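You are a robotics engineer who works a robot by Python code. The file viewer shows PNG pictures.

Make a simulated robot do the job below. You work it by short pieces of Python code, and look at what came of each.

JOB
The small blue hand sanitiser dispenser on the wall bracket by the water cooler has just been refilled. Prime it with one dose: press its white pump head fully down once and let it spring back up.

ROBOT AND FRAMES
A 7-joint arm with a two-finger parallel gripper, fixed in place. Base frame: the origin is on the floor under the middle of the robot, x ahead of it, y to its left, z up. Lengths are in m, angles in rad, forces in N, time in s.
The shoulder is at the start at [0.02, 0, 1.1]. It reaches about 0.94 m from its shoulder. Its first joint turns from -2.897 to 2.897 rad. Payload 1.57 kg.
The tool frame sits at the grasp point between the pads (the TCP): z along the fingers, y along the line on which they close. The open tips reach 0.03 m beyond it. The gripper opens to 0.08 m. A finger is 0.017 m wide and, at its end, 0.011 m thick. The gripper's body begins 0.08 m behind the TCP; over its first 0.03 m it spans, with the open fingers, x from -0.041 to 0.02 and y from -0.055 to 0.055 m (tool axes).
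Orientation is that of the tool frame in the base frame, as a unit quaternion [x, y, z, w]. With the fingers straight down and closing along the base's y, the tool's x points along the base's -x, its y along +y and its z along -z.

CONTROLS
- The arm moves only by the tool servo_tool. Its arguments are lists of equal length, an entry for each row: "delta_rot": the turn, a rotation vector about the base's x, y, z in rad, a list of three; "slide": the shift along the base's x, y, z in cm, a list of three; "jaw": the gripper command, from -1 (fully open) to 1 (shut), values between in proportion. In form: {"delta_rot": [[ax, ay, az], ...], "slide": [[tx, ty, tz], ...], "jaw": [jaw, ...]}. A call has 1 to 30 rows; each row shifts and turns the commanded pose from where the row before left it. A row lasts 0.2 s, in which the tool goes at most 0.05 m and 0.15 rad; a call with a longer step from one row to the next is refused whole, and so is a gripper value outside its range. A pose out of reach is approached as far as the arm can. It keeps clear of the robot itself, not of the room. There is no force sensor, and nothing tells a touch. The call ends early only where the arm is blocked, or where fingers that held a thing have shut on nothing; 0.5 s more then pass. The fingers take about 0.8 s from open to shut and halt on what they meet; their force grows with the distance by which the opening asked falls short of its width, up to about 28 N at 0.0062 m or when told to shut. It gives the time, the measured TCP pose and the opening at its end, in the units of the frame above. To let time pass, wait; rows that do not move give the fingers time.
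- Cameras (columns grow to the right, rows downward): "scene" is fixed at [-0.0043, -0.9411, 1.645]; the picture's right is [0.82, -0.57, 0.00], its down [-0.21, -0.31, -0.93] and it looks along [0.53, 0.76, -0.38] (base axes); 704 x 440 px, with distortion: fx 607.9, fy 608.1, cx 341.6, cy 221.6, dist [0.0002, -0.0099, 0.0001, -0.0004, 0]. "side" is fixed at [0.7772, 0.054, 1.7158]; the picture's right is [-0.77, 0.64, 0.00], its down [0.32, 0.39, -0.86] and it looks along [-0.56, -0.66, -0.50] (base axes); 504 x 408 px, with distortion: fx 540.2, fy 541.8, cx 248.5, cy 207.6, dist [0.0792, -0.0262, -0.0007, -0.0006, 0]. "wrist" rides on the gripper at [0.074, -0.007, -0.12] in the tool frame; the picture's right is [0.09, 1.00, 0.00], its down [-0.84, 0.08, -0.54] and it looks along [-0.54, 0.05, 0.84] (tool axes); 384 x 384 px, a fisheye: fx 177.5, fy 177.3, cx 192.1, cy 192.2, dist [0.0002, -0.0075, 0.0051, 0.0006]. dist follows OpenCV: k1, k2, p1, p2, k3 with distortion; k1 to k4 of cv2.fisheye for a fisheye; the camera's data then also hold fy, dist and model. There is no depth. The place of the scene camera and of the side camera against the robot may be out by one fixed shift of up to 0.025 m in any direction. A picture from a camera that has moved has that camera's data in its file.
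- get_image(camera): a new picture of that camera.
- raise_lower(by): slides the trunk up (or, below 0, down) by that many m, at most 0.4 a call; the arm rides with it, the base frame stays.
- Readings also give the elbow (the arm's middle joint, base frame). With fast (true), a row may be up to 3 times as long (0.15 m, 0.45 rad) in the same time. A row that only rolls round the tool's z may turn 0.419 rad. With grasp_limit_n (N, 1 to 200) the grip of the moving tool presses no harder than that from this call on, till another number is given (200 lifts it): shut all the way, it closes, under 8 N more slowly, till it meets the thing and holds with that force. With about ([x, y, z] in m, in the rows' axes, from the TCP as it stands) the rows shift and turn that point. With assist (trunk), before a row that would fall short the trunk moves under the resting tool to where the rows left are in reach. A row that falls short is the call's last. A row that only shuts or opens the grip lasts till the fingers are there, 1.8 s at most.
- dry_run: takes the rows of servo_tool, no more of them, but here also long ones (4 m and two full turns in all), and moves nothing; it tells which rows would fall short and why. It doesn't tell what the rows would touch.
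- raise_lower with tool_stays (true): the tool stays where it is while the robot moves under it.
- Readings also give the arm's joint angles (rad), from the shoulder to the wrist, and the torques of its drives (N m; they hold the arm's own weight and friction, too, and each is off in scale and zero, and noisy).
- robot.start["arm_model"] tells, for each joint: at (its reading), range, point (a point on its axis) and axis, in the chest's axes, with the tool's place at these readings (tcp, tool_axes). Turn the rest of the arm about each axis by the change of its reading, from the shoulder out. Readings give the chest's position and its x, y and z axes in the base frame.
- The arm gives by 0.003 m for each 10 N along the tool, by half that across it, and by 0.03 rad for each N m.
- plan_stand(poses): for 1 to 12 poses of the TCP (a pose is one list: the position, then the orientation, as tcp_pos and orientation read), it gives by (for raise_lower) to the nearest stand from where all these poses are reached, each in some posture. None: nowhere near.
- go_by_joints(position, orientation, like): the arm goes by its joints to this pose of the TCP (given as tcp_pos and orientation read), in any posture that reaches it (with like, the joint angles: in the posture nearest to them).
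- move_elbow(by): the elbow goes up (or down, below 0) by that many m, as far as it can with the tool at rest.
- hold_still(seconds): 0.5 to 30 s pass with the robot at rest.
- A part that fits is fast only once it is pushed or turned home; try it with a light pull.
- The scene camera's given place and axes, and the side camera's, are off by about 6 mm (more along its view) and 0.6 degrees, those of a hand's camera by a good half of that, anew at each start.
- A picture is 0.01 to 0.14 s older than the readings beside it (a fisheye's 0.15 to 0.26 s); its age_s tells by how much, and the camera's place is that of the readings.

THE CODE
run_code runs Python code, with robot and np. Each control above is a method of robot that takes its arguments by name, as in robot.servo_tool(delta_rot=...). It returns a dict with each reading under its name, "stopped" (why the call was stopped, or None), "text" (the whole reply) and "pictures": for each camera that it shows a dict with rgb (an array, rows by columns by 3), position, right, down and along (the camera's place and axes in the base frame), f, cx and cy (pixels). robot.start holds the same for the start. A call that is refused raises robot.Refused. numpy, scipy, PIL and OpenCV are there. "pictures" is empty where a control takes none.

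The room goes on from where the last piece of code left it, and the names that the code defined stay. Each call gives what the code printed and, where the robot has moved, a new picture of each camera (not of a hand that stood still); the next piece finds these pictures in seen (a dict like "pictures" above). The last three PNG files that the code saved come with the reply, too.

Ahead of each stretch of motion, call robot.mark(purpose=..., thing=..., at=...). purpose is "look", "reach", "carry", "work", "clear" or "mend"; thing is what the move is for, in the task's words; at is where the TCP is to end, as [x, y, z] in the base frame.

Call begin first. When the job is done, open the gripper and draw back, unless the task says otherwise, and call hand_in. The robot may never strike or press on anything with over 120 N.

Request:
begin()

```text
The code runs in /workdir/runs/start0.
time: 0.0
tcp_pos: [0.1704, -0.2908, 1.4066]
orientation: [0.001, 1.0, -0.001, 0.0]
grip_width: 0.0799
joint angles: [2.628, -0.225, 1.192, 1.216, 0.23, 1.998, -1.347]
joint torques: [-0.62, 1.53, -2.13, -5.58, -0.08, 0.01, -0.02]
elbow: [0.0938, 0.0025, 1.4545]
trunk travel left (down, up): [-0.115, 0.0]
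chest position: [-0.001, -0.0001, 1.1006]
chest axes: [[1.0, 0.0, 0.0], [0.0, 1.0, 0.0], [0.0, 0.0, 1.0]]
at 0 s; pictures: scene, wrist, side
```

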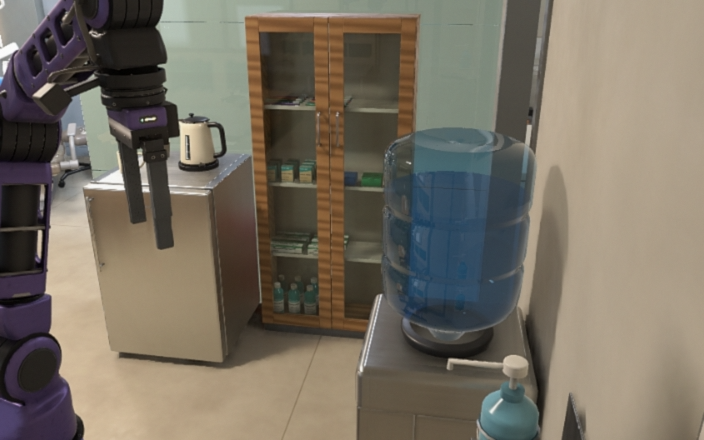

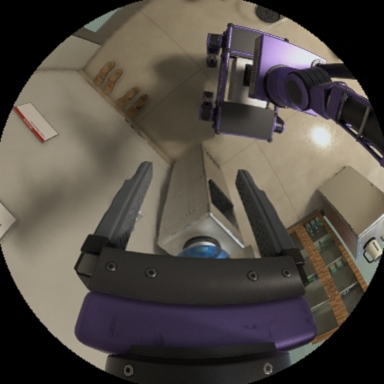

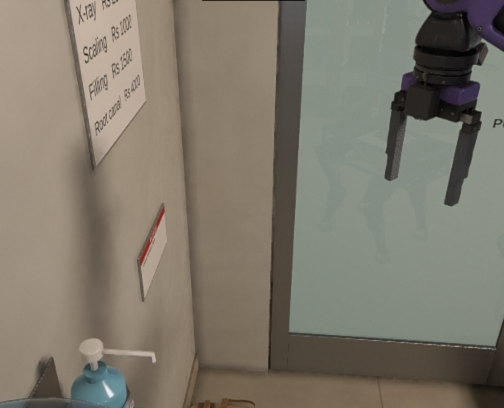

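```python
import cv2
from PIL import Image
print(robot.start.keys())
print(robot.start['arm_model'])
P=robot.start['pictures']
for k,v in P.items():
    print(k,{a:b for a,b in v.items() if a!='rgb'})
def crop(p,x0,y0,x1,y1,s,name):
    im=Image.fromarray(p['rgb'][y0:y1,x0:x1]).resize(((x1-x0)*s,(y1-y0)*s),Image.BICUBIC)
    im.save(name)
crop(P['scene'],430,330,610,440,6,'a.png')
crop(P['side'],20,318,180,408,6,'b.png')
crop(P['wrist'],0,0,384,384,3,'c.png')
```

```text
dict_keys(['stopped', 'text', 'time', 'tcp_pos', 'orientation', 'grip_width', 'joint angles', 'joint torques', 'elbow', 'trunk travel left (down, up)', 'chest position', 'chest axes', 'pictures', 'arm_model'])
{'at': [2.62812, -0.22567, 1.19258, 1.21719, 0.23056, 1.99858, -1.34722], 'range': [[-2.86234, 2.86234], [-1.46608, 2.05949], [-2.56563, 2.56563], [0.03491, 2.56563], [-2.86234, 2.86234], [-2.00713, 2.00713], [-3.00197, 3.00197]], 'point': [[0.02, 0.0, -0.15], [0.02, 0.0, 0.0], [0.041, 0.0119, 0.1053], [0.0953, 0.0041, 0.3538], [0.1227, -0.0793, 0.4322], [0.1707, -0.2904, 0.531], [0.1707, -0.2904, 0.461]], 'axis': [[0.0, 0.0, -1.0], [0.4913, -0.871, 0.0], [0.1949, 0.1099, 0.9746], [0.9703, 0.1234, -0.2079], [0.2017, -0.8872, 0.415], [0.9751, 0.2217, 0.0], [0.0001, -0.0001, -1.0]], 'slides': [False, False, False, False, False, False, False], 'tcp': [0.1707, -0.2905, 0.306], 'tool_axes': [[-1.0, -0.0001, -0.0001], [-0.0001, 1.0, -0.0001], [0.0001, -0.0001, -1.0]]}
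scene {'position': array([-0.0043, -0.9411,  1.645 ]), 'right': array([ 0.8218, -0.5698,  0.    ]), 'down': array([-0.2137, -0.3082, -0.927 ]), 'along': array([ 0.5282,  0.7618, -0.375 ]), 'f': 607.9, 'cx': 341.6, 'cy': 221.6, 'fy': 608.1, 'dist': array([ 0.0002, -0.0099,  0.0001, -0.0004,  0.    ]), 'model': 'radial', 'age_s': 0.02}
wrist {'position': array([ 0.0965, -0.2965,  1.5274]), 'right': array([-9.210e-02,  9.957e-01,  5.000e-04]), 'down': array([0.8363, 0.0771, 0.5428]), 'along': array([ 0.5404,  0.0505, -0.8399]), 'f': 177.5, 'cx': 192.1, 'cy': 192.2, 'fy': 177.3, 'dist': array([ 0.0002, -0.0075,  0.0051,  0.0006]), 'model': 'fisheye', 'age_s': 0.234}
side {'position': array([0.7772, 0.054 , 1.7158]), 'right': array([-0.7662,  0.6425,  0.    ]), 'down': array([ 0.3228,  0.385 , -0.8646]), 'along': array([-0.5556, -0.6625, -0.5024]), 'f': 540.2, 'cx': 248.5, 'cy': 207.6, 'fy': 541.8, 'dist': array([ 0.0792, -0.0262, -0.0007, -0.0006,  0.    ]), 'model': 'radial', 'age_s': 0.035}
at 0 s; pictures: a.png, b.png, c.png
```

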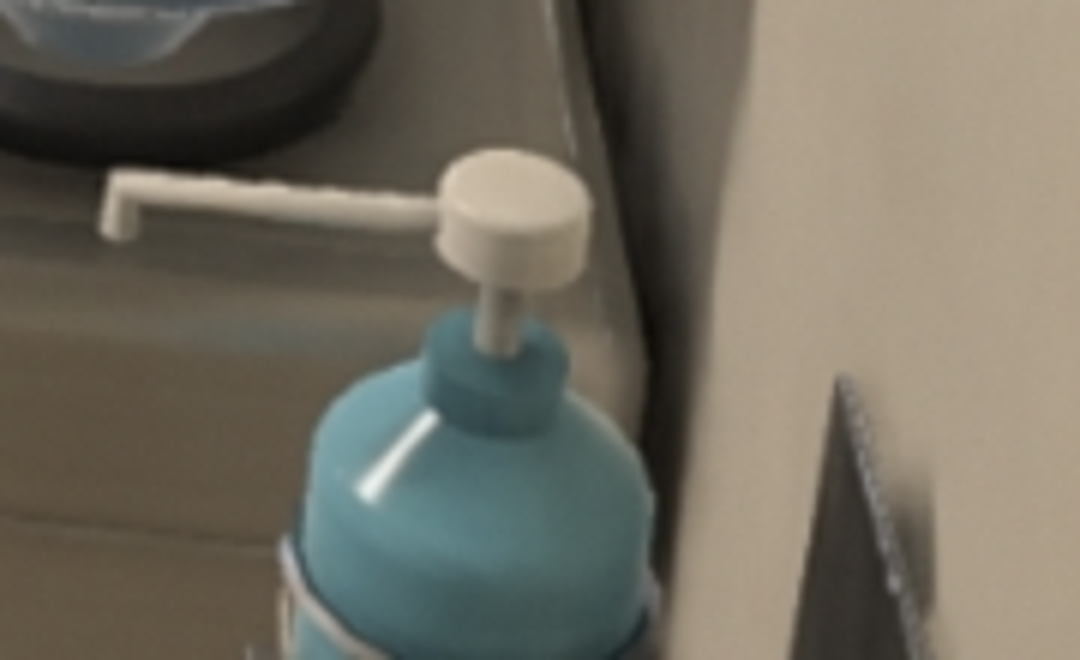

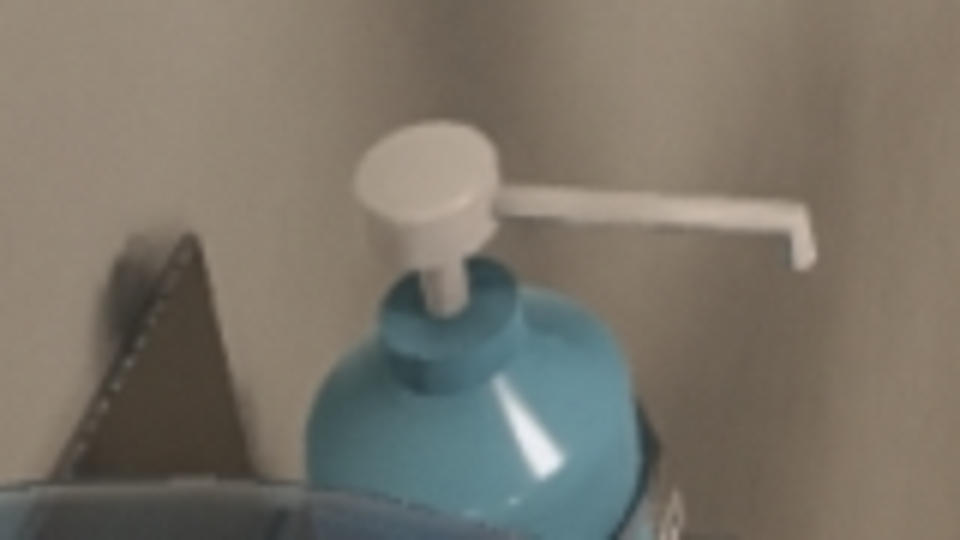

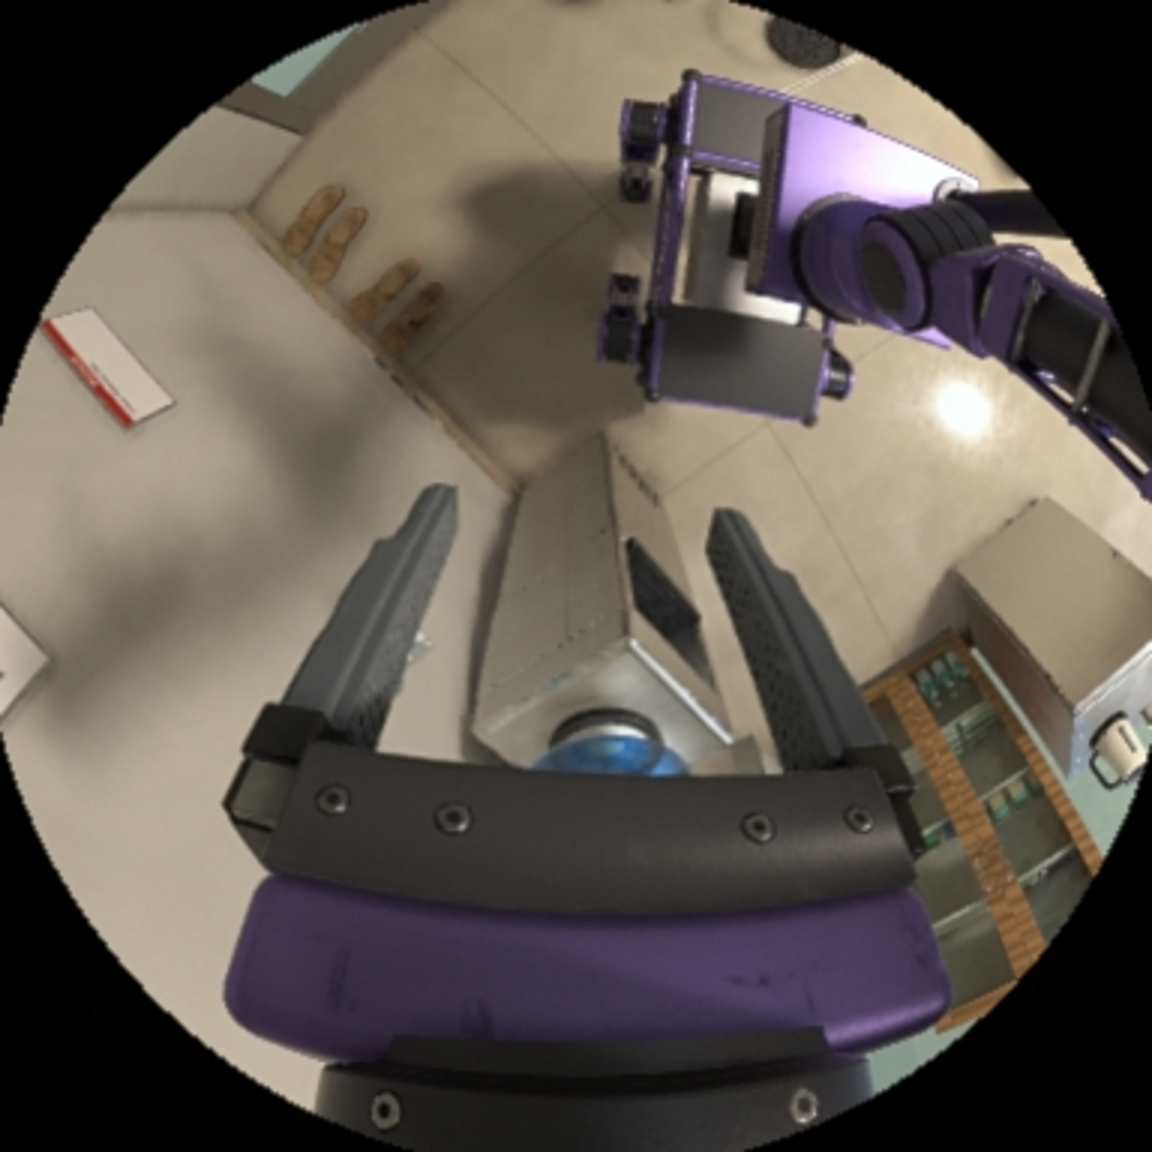

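```python
from scipy.spatial.transform import Rotation as R
def KK(p): return np.array([[p['f'],0,p['cx']],[0,p['fy'],p['cy']],[0,0,1.]])
def RR(p): return np.stack([p['right'],p['down'],p['along']],1)
def ray(p,uv):
    a=np.array(uv,float).reshape(1,1,2)
    if p['model']=='fisheye': n=cv2.fisheye.undistortPoints(a,KK(p),np.array(p['dist'])).ravel()
    else: n=cv2.undistortPoints(a,KK(p),np.array(p['dist'])).ravel()
    d=RR(p)@np.array([n[0],n[1],1]); return np.array(p['position']),d/np.linalg.norm(d)
def proj(p,X):
    X=np.atleast_2d(X); c=(X-p['position'])@RR(p)
    if p['model']=='fisheye': u,_=cv2.fisheye.projectPoints(c.reshape(-1,1,3),np.zeros(3),np.zeros(3),KK(p),np.array(p['dist']))
    else: u,_=cv2.projectPoints(c.reshape(-1,1,3),np.zeros(3),np.zeros(3),KK(p),np.array(p['dist']))
    return u.reshape(-1,2)
def tri(rs):
    A=sum(np.eye(3)-np.outer(d,d) for o,d in rs); b=sum((np.eye(3)-np.outer(d,d))@o for o,d in rs)
    X=np.linalg.solve(A,b); return X,[np.linalg.norm(np.cross(X-o,d)) for o,d in rs]
def un(x0,y0,s,u,v): return (x0+(u+.5)/s-.5,y0+(v+.5)/s-.5)
np.set_printoptions(precision=4,suppress=True)
for n,a,b in [('headtop',(514,190),(427,170)),('stembase',(499,348),(447,308)),('nozzle tip',(118,236),(803,264)),('nozzle bend',(122,178),(797,210))]:
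    print(n,tri([ray(P['scene'],un(430,330,6,*a)),ray(P['side'],un(20,318,6,*b))]))
t=np.array(robot.start['tcp_pos'])
for c in ['scene','side','wrist']:
    print(c,proj(P[c],[t+[0,.0455,-.03],t+[0,-.0455,-.03]]))
crop(P['scene'],90,90,210,260,6,'a.png')
crop(P['side'],370,60,500,220,6,'b.png')
crop(P['wrist'],110,185,170,245,14,'c.png')
```

```text
headtop (array([ 0.5818, -0.513 ,  1.167 ]), [np.float64(0.004832394778313429), np.float64(0.004832394778313244)])
stembase (array([ 0.5831, -0.5134,  1.1237]), [np.float64(0.004700820218117101), np.float64(0.004700820218116823)])
nozzle tip (array([ 0.5203, -0.453 ,  1.1437]), [np.float64(0.00471273243335691), np.float64(0.004712732433356727)])
nozzle bend (array([ 0.5199, -0.4534,  1.16  ]), [np.float64(0.0049014337878594254), np.float64(0.004901433787859376)])
scene [[128.8959 219.1072]
 [154.5715 244.9364]]
side [[459.3674 193.7059]
 [400.4086 169.9506]]
wrist [[237.2308 175.7373]
 [143.5135 168.075 ]]
at 0 s; pictures: a.png, b.png, c.png
```

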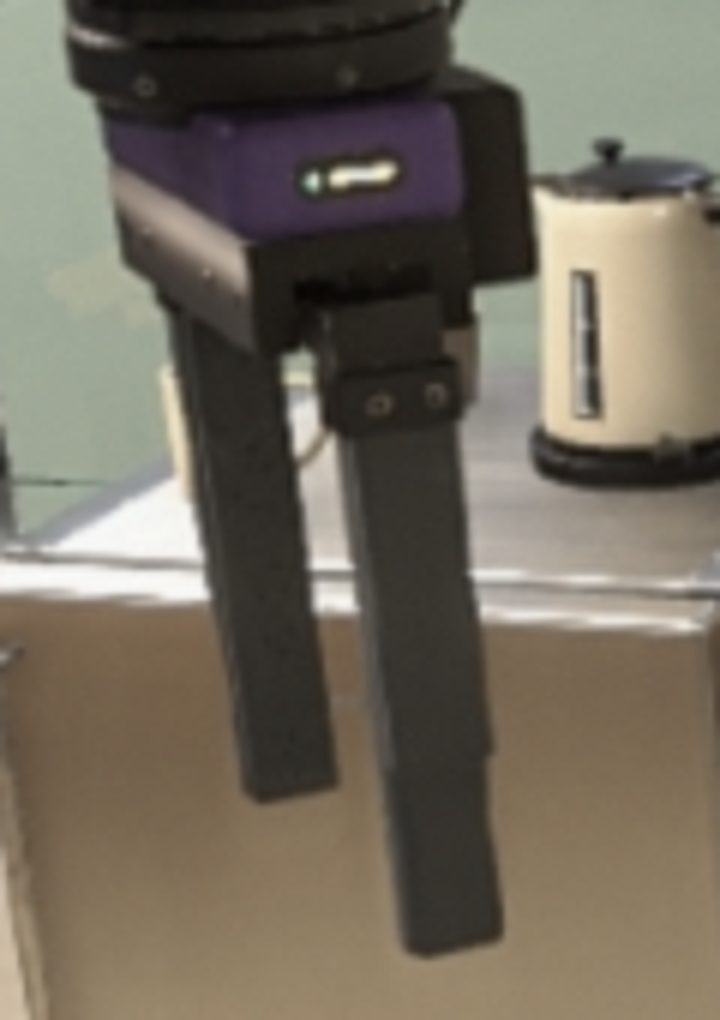

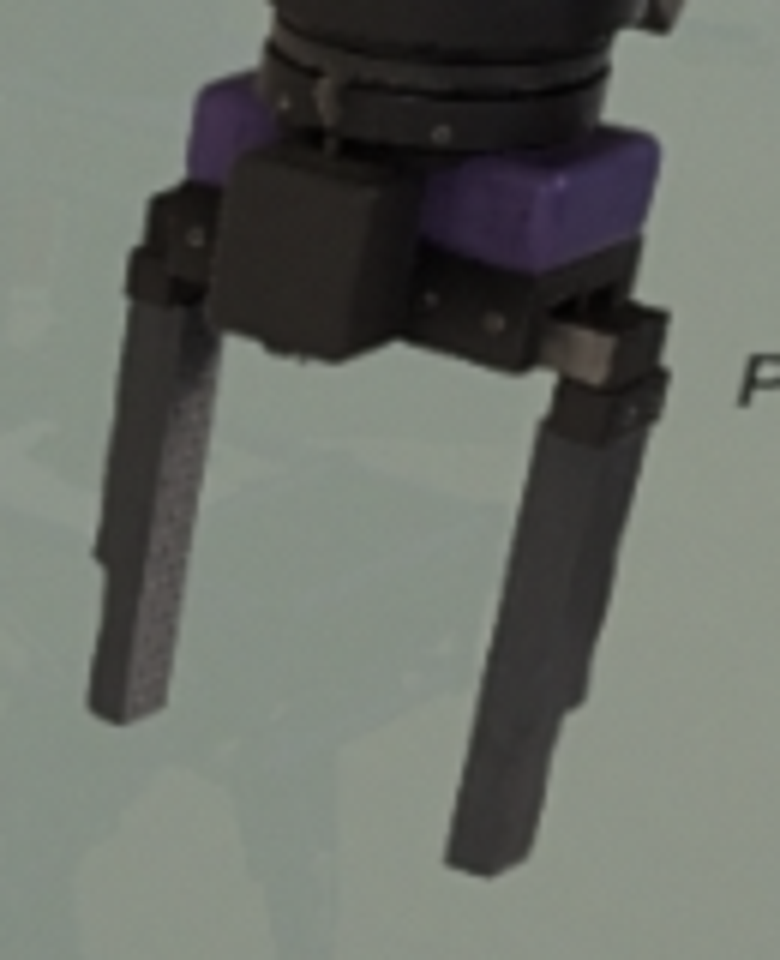

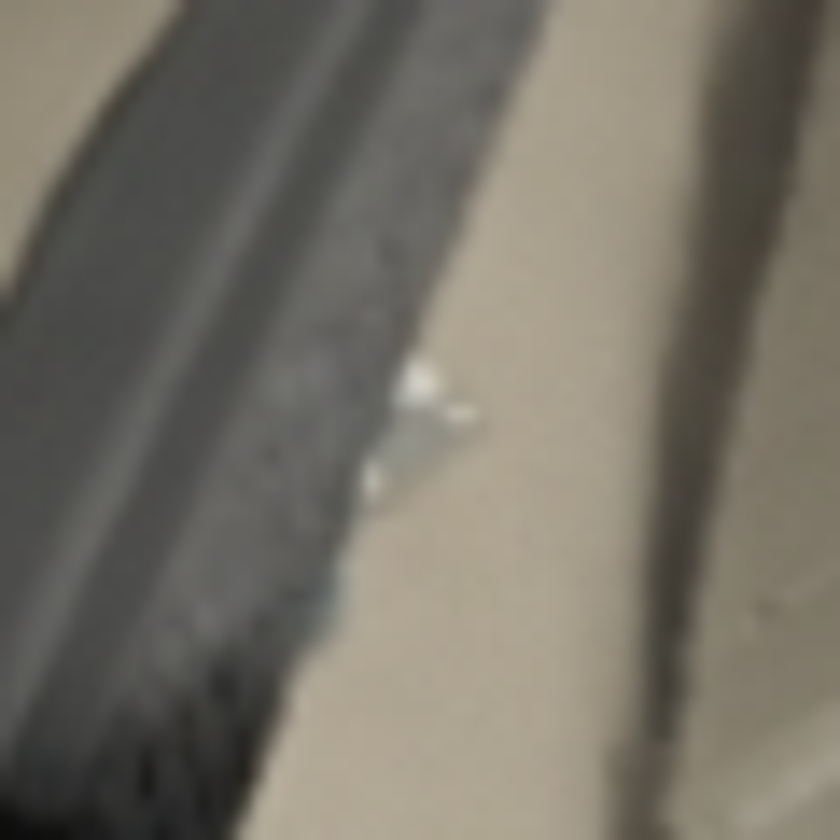

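```python
for n,a,b,tr in [('+y',(290,790),(488,860),t+[0,.0455,-.03]),('-y',(452,940),(128,708),t+[0,-.0455,-.03])]:
    X,e=tri([ray(P['scene'],un(90,90,6,*a)),ray(P['side'],un(370,60,6,*b))]); print(n,X,e,tr-X)
# wall plate corners
def atz(p,uv,z):
    o,d=ray(p,uv); return o+d*(z-o[2])/d[2]
for z in [1.08,1.1,1.12,1.14]:
    print(z,atz(P['scene'],un(430,330,6,842,378),z),atz(P['side'],un(20,318,6,192,236),z), atz(P['scene'],un(430,330,6,925,655),z),atz(P['side'],un(20,318,6,62,470),z))
for z in [1.25,1.3,1.35,1.4]:
    print('bottle top',z,atz(P['scene'],(462,143),z),atz(P['scene'],(388,155),z),atz(P['scene'],(535,155),z),atz(P['side'],(50,398),z))
H=np.array([0.5818,-0.513,1.167])
print(np.linalg.norm(H-P['scene']['position']),(H-P['scene']['position'])@P['scene']['along'],(H-P['side']['position'])@P['side']['along'])
crop(P['scene'],340,100,704,440,3,'a.png')
crop(P['side'],0,0,504,408,2,'b.png')
```

```text
+y [ 0.1825 -0.2455  1.3693] [np.float64(0.00282615961700851), np.float64(0.0028261596170085506)] [-0.0121  0.0002  0.0073]
-y [ 0.1835 -0.338   1.3703] [np.float64(0.0033459709101275547), np.float64(0.0033459709101274922)] [-0.0131  0.0017  0.0063]
1.08 [ 0.6862 -0.5315  1.08  ] [ 0.6109 -0.626   1.08  ] [ 0.6193 -0.6016  1.08  ] [ 0.6643 -0.5729  1.08  ]
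1.1 [ 0.6617 -0.546   1.1   ] [ 0.6161 -0.6047  1.1   ] [ 0.5972 -0.6137  1.1   ] [ 0.6678 -0.5531  1.1   ]
1.12 [ 0.6373 -0.5605  1.12  ] [ 0.6214 -0.5833  1.12  ] [ 0.5752 -0.6257  1.12  ] [ 0.6714 -0.5334  1.12  ]
1.14 [ 0.6129 -0.575   1.14  ] [ 0.6266 -0.5619  1.14  ] [ 0.5531 -0.6377  1.14  ] [ 0.6749 -0.5137  1.14  ]
bottle top 1.25 [1.1082 0.1252 1.25  ] [0.8831 0.1452 1.25  ] [ 1.1705 -0.0538  1.25  ] [ 0.6797 -0.3887  1.25  ]
bottle top 1.3 [ 0.9674 -0.0098  1.3   ] [0.7708 0.0077 1.3   ] [ 1.0218 -0.1661  1.3   ] [ 0.6902 -0.3412  1.3   ]
bottle top 1.35 [ 0.8266 -0.1448  1.35  ] [ 0.6584 -0.1298  1.35  ] [ 0.8731 -0.2784  1.35  ] [ 0.7006 -0.2937  1.35  ]
bottle top 1.4 [ 0.6858 -0.2797  1.4   ] [ 0.5461 -0.2673  1.4   ] [ 0.7244 -0.3908  1.4   ] [ 0.7111 -0.2462  1.4   ]
0.8690608839431216 0.8149546 0.75991886
at 0 s; pictures: a.png, b.png
```

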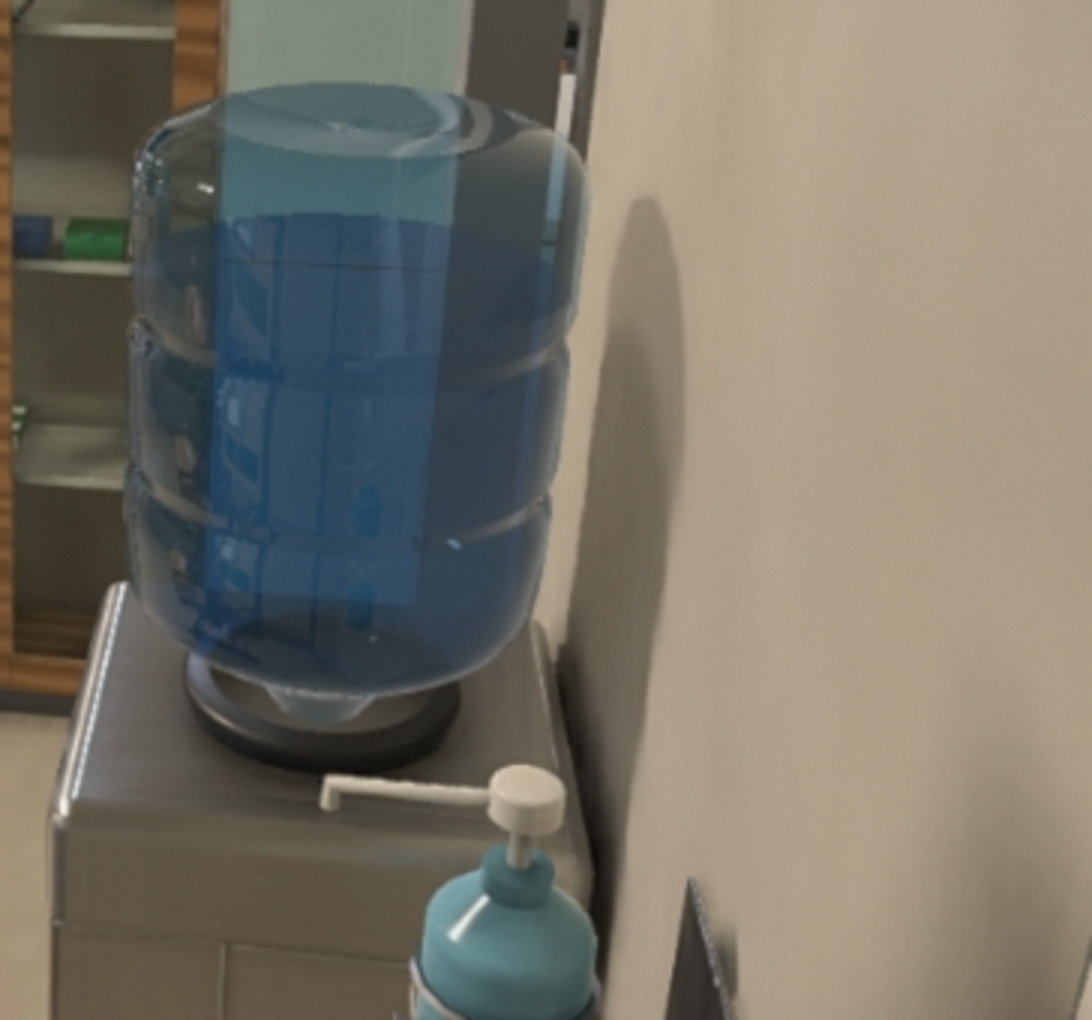

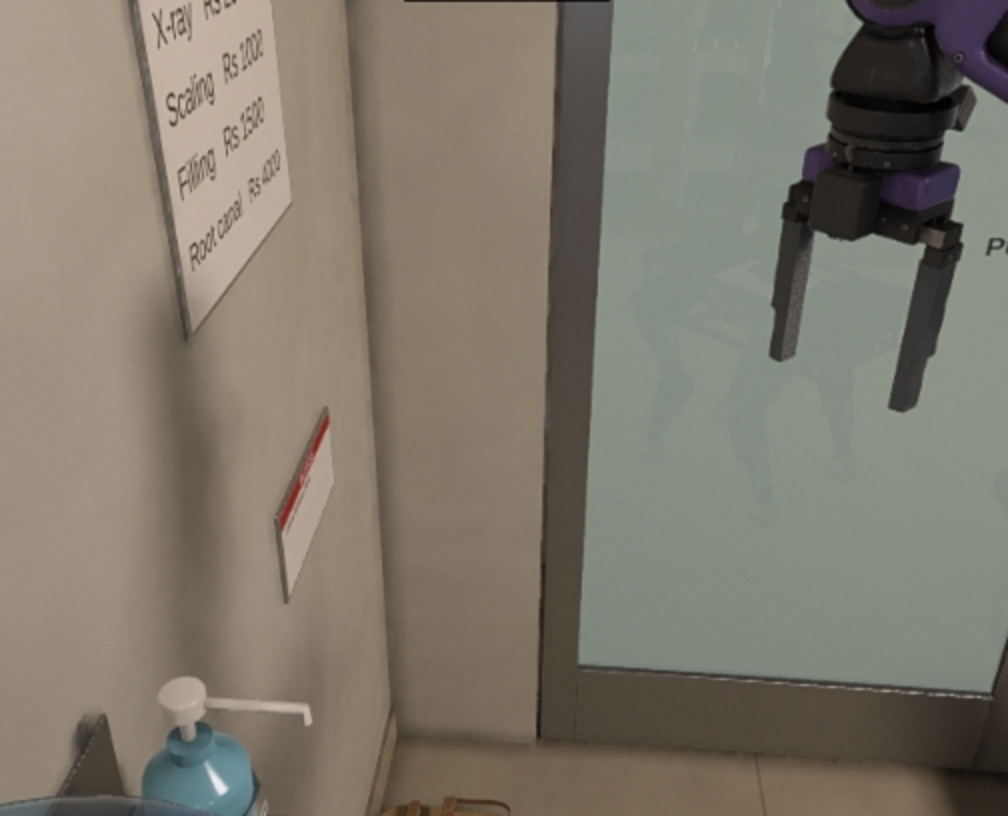

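```python
H=np.array([0.5818,-0.513,1.167])+[-0.0126,0.001,0.0068]
u=np.array([0.725,-0.689,0]);u/=np.linalg.norm(u); Z=np.array([0,0,1.])
def ori(th):
    z=np.sin(th)*u-np.cos(th)*Z; x=-np.cos(th)*u-np.sin(th)*Z
    return R.from_matrix(np.stack([x,np.cross(z,x),z],1))
EDGE=np.array([0.0085,0,0.03])
def path(p0,r0,p1,r1,n,j0,j1,ctrl=None):
    s=np.linspace(0,1,n+1); s=s*s*(3-2*s)
    c=(p0+p1)/2 if ctrl is None else ctrl
    pts=np.array([(1-a)**2*p0+2*a*(1-a)*c+a*a*p1 for a in s])
    rv=(r1*r0.inv()).as_rotvec()
    return dict(delta_rot=[(rv*d).tolist() for d in np.diff(s)],slide=(np.diff(pts,axis=0)*100).tolist(),jaw=[float(j0+(j1-j0)*min(1,(i+1)/(n*.7))) for i in range(n)])
r0=R.from_quat(robot.start['orientation'])
for deg in [30,35,40,45,50]:
    r1=ori(np.radians(deg)); p1=H+0.035*Z-r1.apply(EDGE)
    c=(t+p1)/2; c=c+0.25*(p1-t)*[1,1,0]; c[2]=1.37
    rows=path(t,r0,p1,r1,17,-1,1,c)
    rr={k:list(v) for k,v in rows.items()}
    rr['delta_rot']+= [[0,0,0]]*2; rr['slide']+=[[0,0,-3.5]]*2; rr['jaw']+=[1,1]
    print(deg,p1,np.linalg.norm(rows['slide'],axis=1).max(),np.linalg.norm(rows['delta_rot'],axis=1).max())
    d=robot.dry_run(**rr); print(d['text'])
```

```text
30 [ 0.5637 -0.5067  1.239 ] 4.521469596222624 0.08051239097682533
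would fall short: row 12 (row 12: the arm is stretched; short by 0.021 m and 0.052 rad; another posture of the arm reaches the last pose; with assist the robot looks for a place from which the rows are in reach)
35 [ 0.5618 -0.5049  1.2382] 4.498719804593157 0.08492728801460671
every row is in reach
40 [ 0.5599 -0.5032  1.2372] 4.477023606189665 0.08975199598152231
every row is in reach
45 [ 0.5582 -0.5015  1.236 ] 4.4565529251748215 0.09492369964718911
every row is in reach
50 [ 0.5565 -0.4999  1.2346] 4.437470106528183 0.10038840755379247
every row is in reach
at 0 s; pictures: scene, wrist, side
```

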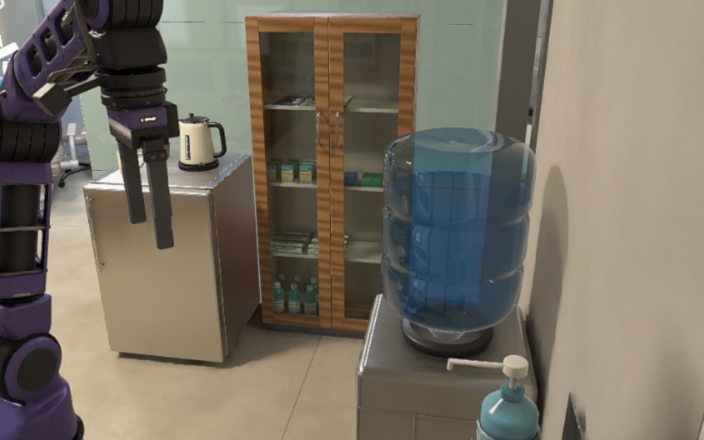

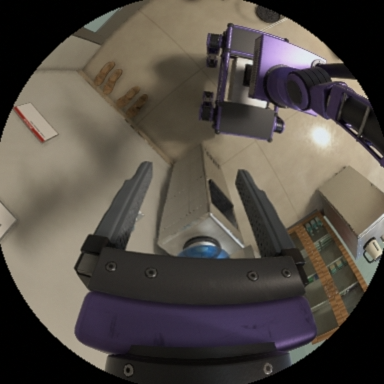

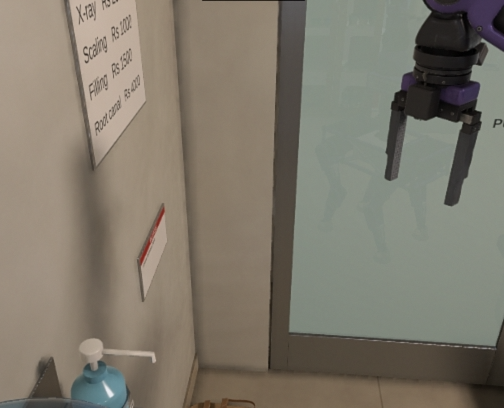

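```python
r1=ori(np.radians(40)); p1=H+0.03*Z-r1.apply(EDGE)
c=(t+p1)/2; c=c+0.25*(p1-t)*[1,1,0]; c[2]=1.35
rows=path(t,r0,p1,r1,17,-1,1,c)
robot.mark(purpose='reach',thing='white pump head of the hand sanitiser dispenser',at=p1.tolist())
o1=robot.servo_tool(**rows); print(o1['text'],p1,r1.as_quat())
Q={c:robot.get_image(camera=c)['pictures'][c] for c in ['scene','side','wrist']}
crop(Q['scene'],430,280,590,440,6,'a.png')
crop(Q['side'],20,258,180,408,6,'b.png')
crop(Q['wrist'],122,70,262,210,7,'c.png')
```

```text
time: 4.4
tcp_pos: [0.5596, -0.5041, 1.2322]
orientation: [0.347, 0.874, -0.127, 0.315]
grip_width: 0.0
joint angles: [1.119, 0.747, 0.824, 0.922, -0.726, 0.979, 0.318]
joint torques: [-0.1, -18.37, 3.5, -6.15, -0.14, -0.72, -0.06]
elbow: [0.1586, -0.2236, 1.3474]
joints allow a turn about the tool's z of: [2.967, -3.491]
trunk travel left (down, up): [-0.115, 0.0]
chest position: [-0.001, -0.0002, 1.1006]
chest axes: [[1.0, 0.0, 0.0001], [0.0, 1.0, 0.0001], [-0.0001, -0.0001, 1.0]] [ 0.5599 -0.5032  1.2322] [ 0.3485  0.8727 -0.1269  0.3176]
at 4 s; pictures: scene, wrist, side, a.png, b.png, c.png
```

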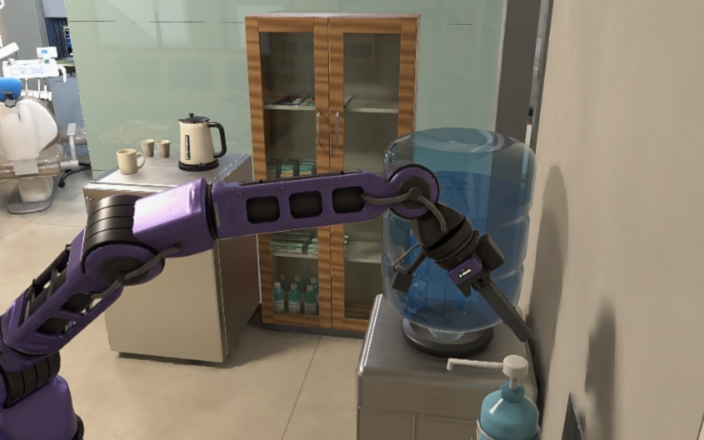

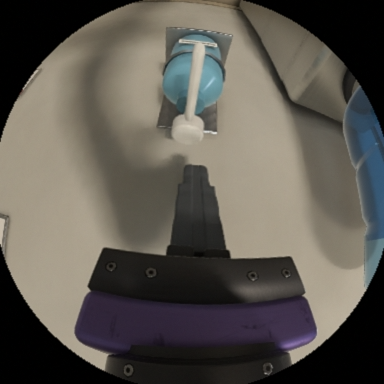

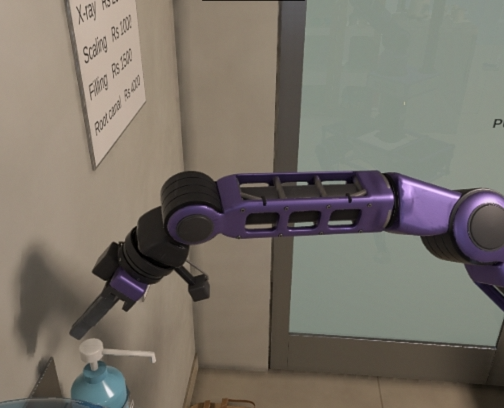

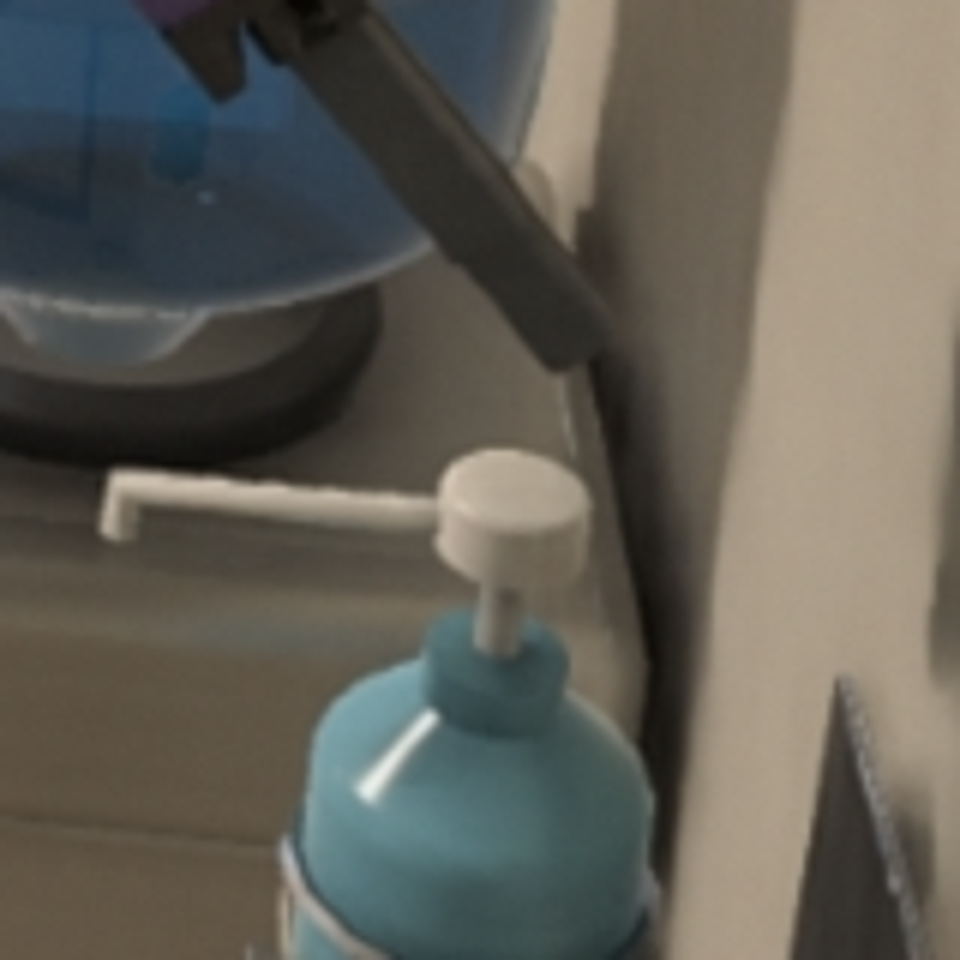

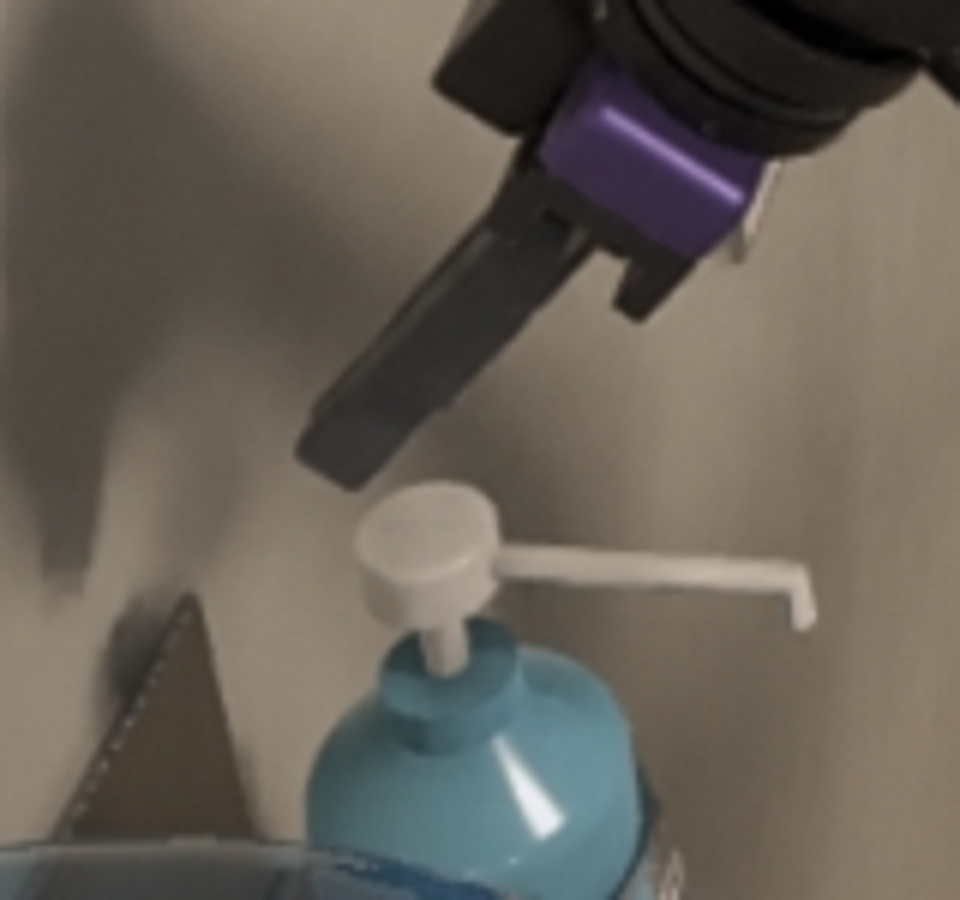

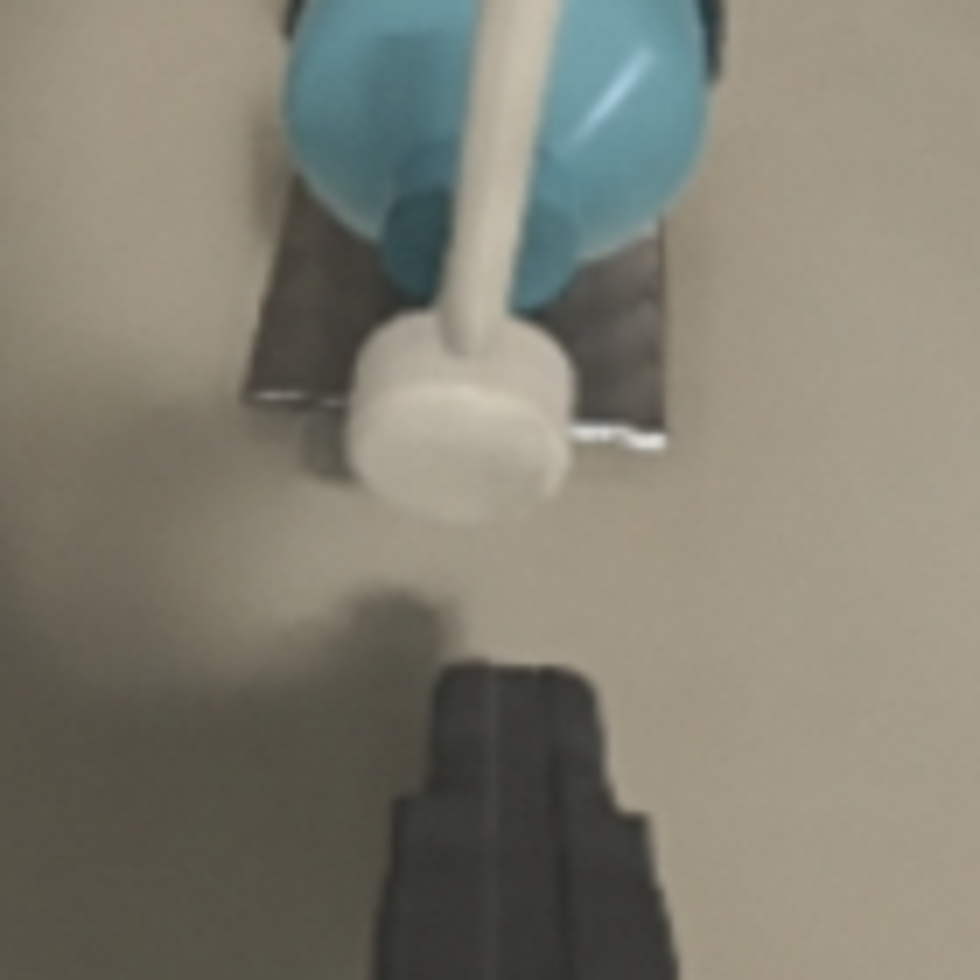

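```python
tp=np.array(o1['tcp_pos']); rq=R.from_quat(o1['orientation'])
E=tp+rq.apply(EDGE); v=np.cross(Z,u)
obs={'scene':((430,280,6),[0.0085,-0.010,0.03],(556,375),(514,490)),
     'side':((20,258,6),[0.0085,0.010,0.03],(352,494),(427,530)),
     'wrist':((122,70,7),[0.0085,0,0.03],(518,663),(459,453))}
rs=[];off={}
for c,(cr,pt,a,h) in obs.items():
    pr=proj(Q[c],tp+rq.apply(pt))[0]; off[c]=pr-un(*cr,*a); print(c,off[c])
    rs.append(ray(Q[c],np.array(un(*cr,*h))+off[c]))
for s in [rs,rs[:2],rs[1:],rs[::2]]:
    X,e=tri(s); d=X-E; print(X,np.array(e),'u,v,z',d@u,d@v,d[2])
H2=tri(rs)[0]
# overlay a model of the head and collar
def overlay(p,c,box,s,name,circles):
    x0,y0,x1,y1=box
    im=cv2.resize(p['rgb'][y0:y1,x0:x1],None,fx=s,fy=s,interpolation=cv2.INTER_CUBIC).copy()
    a=np.linspace(0,2*np.pi,40)
    for cen,r in circles:
        q=proj(p,cen+r*np.stack([np.cos(a),np.sin(a),0*a],1))-off[c]
        q=(q-[x0,y0]+.5)*s-.5
        for w in q: cv2.circle(im,(int(round(w[0])),int(round(w[1]))),1,(255,0,0),-1)
    Image.fromarray(im).save(name)
cs=[(H2,0.0162),(H2-0.017*Z,0.0162),(H2-0.043*Z,0.0162)]
overlay(Q['scene'],'scene',(480,340,550,410),12,'a.png',cs)
overlay(Q['side'],'side',(60,325,130,395),12,'b.png',cs)
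overlay(Q['wrist'],'wrist',(152,80,222,150),12,'c.png',cs)
```

```text
scene [-6.2503  2.099 ]
side [ 19.1085 -12.4269]
wrist [-3.1232 -0.9751]
[ 0.5567 -0.5161  1.1743] [0.0007 0.001  0.0006] u,v,z -0.006478319413887309 -0.010590488777485217 -0.029431548106911398
[ 0.5565 -0.5161  1.1739] [0.0008 0.0008] u,v,z -0.006603739469319834 -0.010825919079533624 -0.029782786255236005
[ 0.5563 -0.515   1.1751] [0.0006 0.0006] u,v,z -0.007491436995658603 -0.010078949817344016 -0.02859422908423115
[ 0.5574 -0.5165  1.1742] [0.0002 0.0002] u,v,z -0.00570990746992203 -0.010479797457304558 -0.029505977853084397
at 4 s; pictures: a.png, b.png, c.png
```

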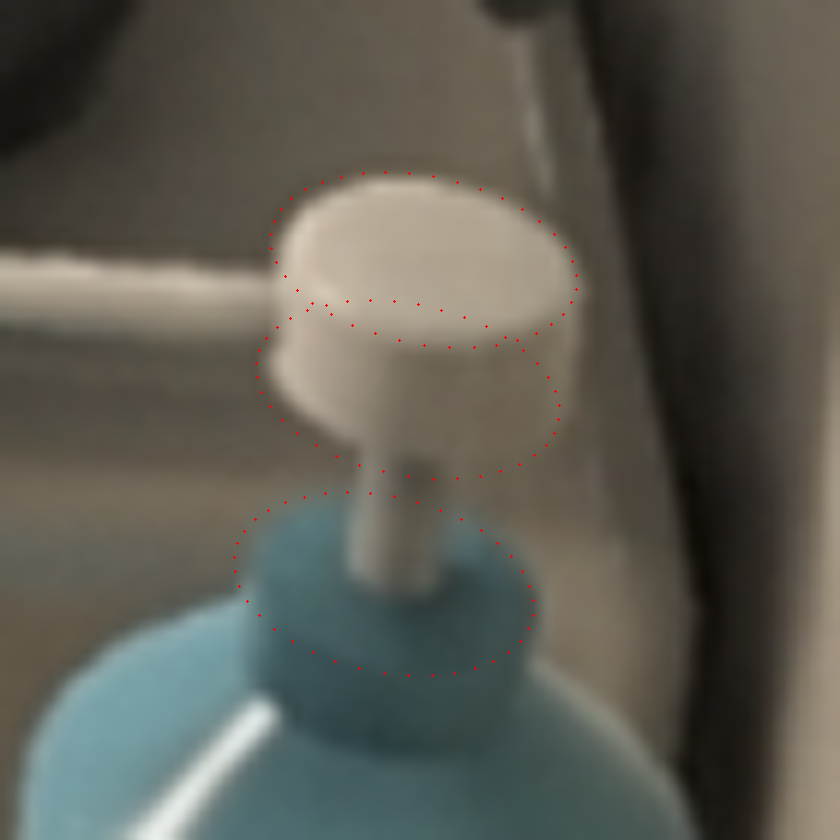

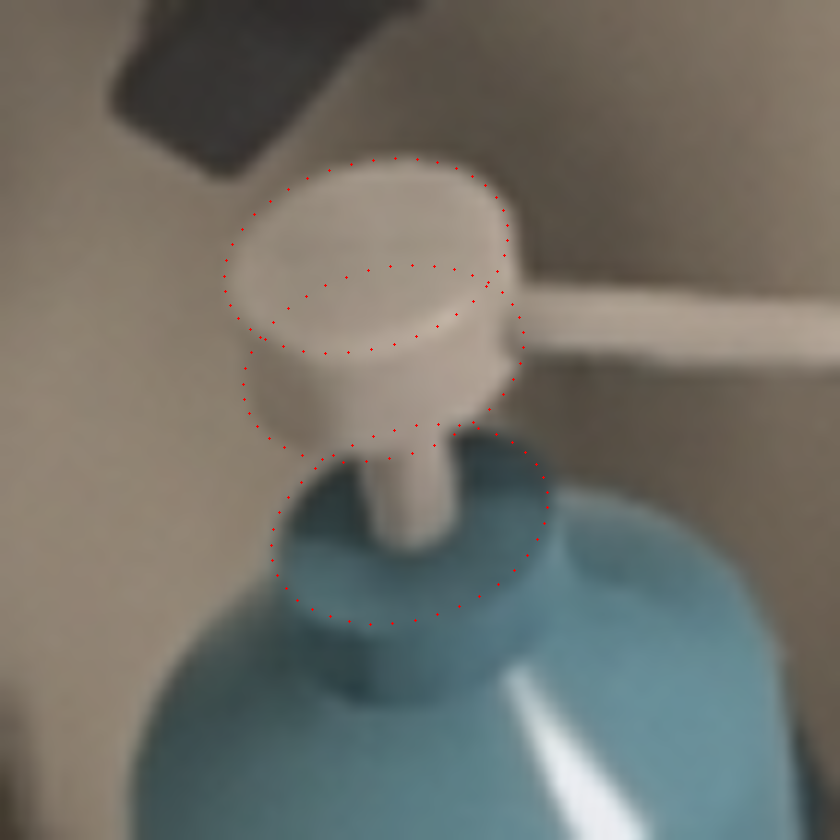

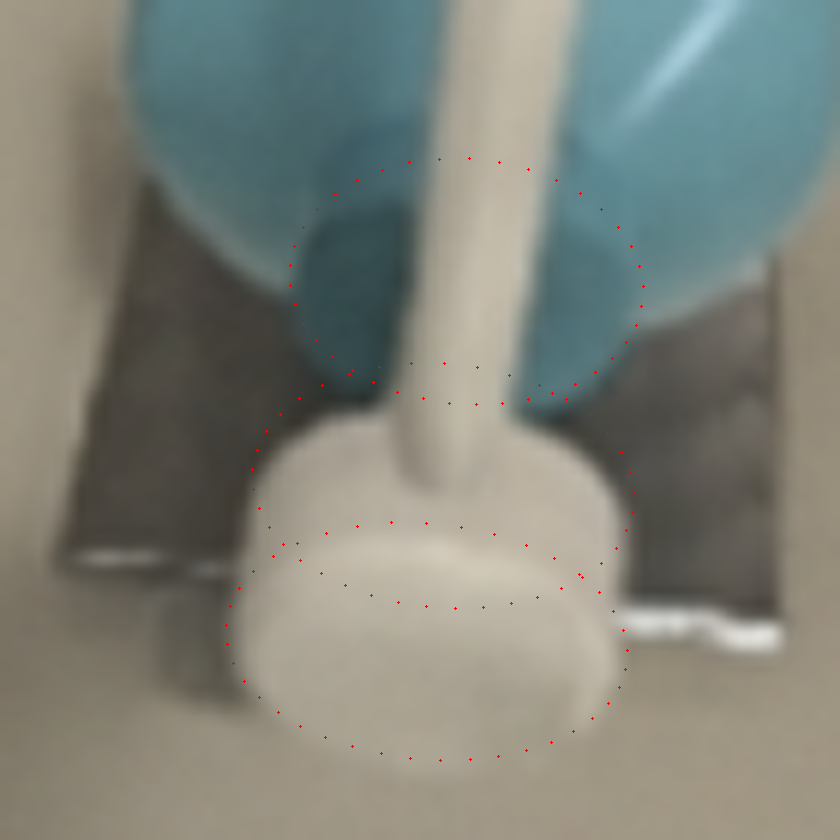

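```python
d=H2+0.001*u-E; lat=d*[1,1,0]
sl=[lat*.3-0.005*Z,lat*.45-0.009*Z,lat*.25-0.008*Z]
rest=-d[2]-0.022+0.028
sl+=[-rest/9*Z]*9
cmd=tp+np.sum(sl,0)
robot.mark(purpose='work',thing='white pump head of the hand sanitiser dispenser',at=cmd.tolist())
o2=robot.servo_tool(delta_rot=[[0,0,0]]*len(sl),slide=(np.array(sl)*100).tolist(),jaw=[1]*len(sl)); print(o2['text']); print('cmd',cmd)
def show(o):
    e=np.array(o['tcp_pos'])+R.from_quat(o['orientation']).apply(EDGE); dd=e-H2; print('edge u,v,z',dd@u,dd@v,dd[2])
    S={c:robot.get_image(camera=c)['pictures'][c] for c in ['scene','side','wrist']}
    cs=[(H2,0.0162),(H2-0.043*Z,0.0162)]
    overlay(S['scene'],'scene',(440,330,560,420),8,'a.png',cs)
    overlay(S['side'],'side',(50,318,170,408),8,'b.png',cs)
    crop(S['wrist'],102,20,282,200,5,'c.png'); return S
S2=show(o2)
```

```text
time: 6.9
tcp_pos: [0.5488, -0.5072, 1.1903]
orientation: [0.344, 0.869, -0.132, 0.33]
grip_width: 0.0
joint angles: [1.206, 0.721, 0.831, 1.129, -0.775, 0.799, 0.398]
joint torques: [-0.45, -1.24, -1.98, 5.47, 1.25, 4.3, 0.04]
elbow: [0.1361, -0.2295, 1.3559]
joints allow a turn about the tool's z of: [3.491, -3.491]
trunk travel left (down, up): [-0.115, 0.0]
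chest position: [-0.0005, 0.0012, 1.1006]
chest axes: [[1.0, 0.0, 0.0014], [0.0, 1.0, -0.0011], [-0.0014, 0.0011, 1.0]]
cmd [ 0.5483 -0.508   1.1748]
edge u,v,z 0.001735864257384669 0.0009677863770312079 -0.012028027662254859
at 7 s; pictures: scene, wrist, side, a.png, b.png, c.png
```

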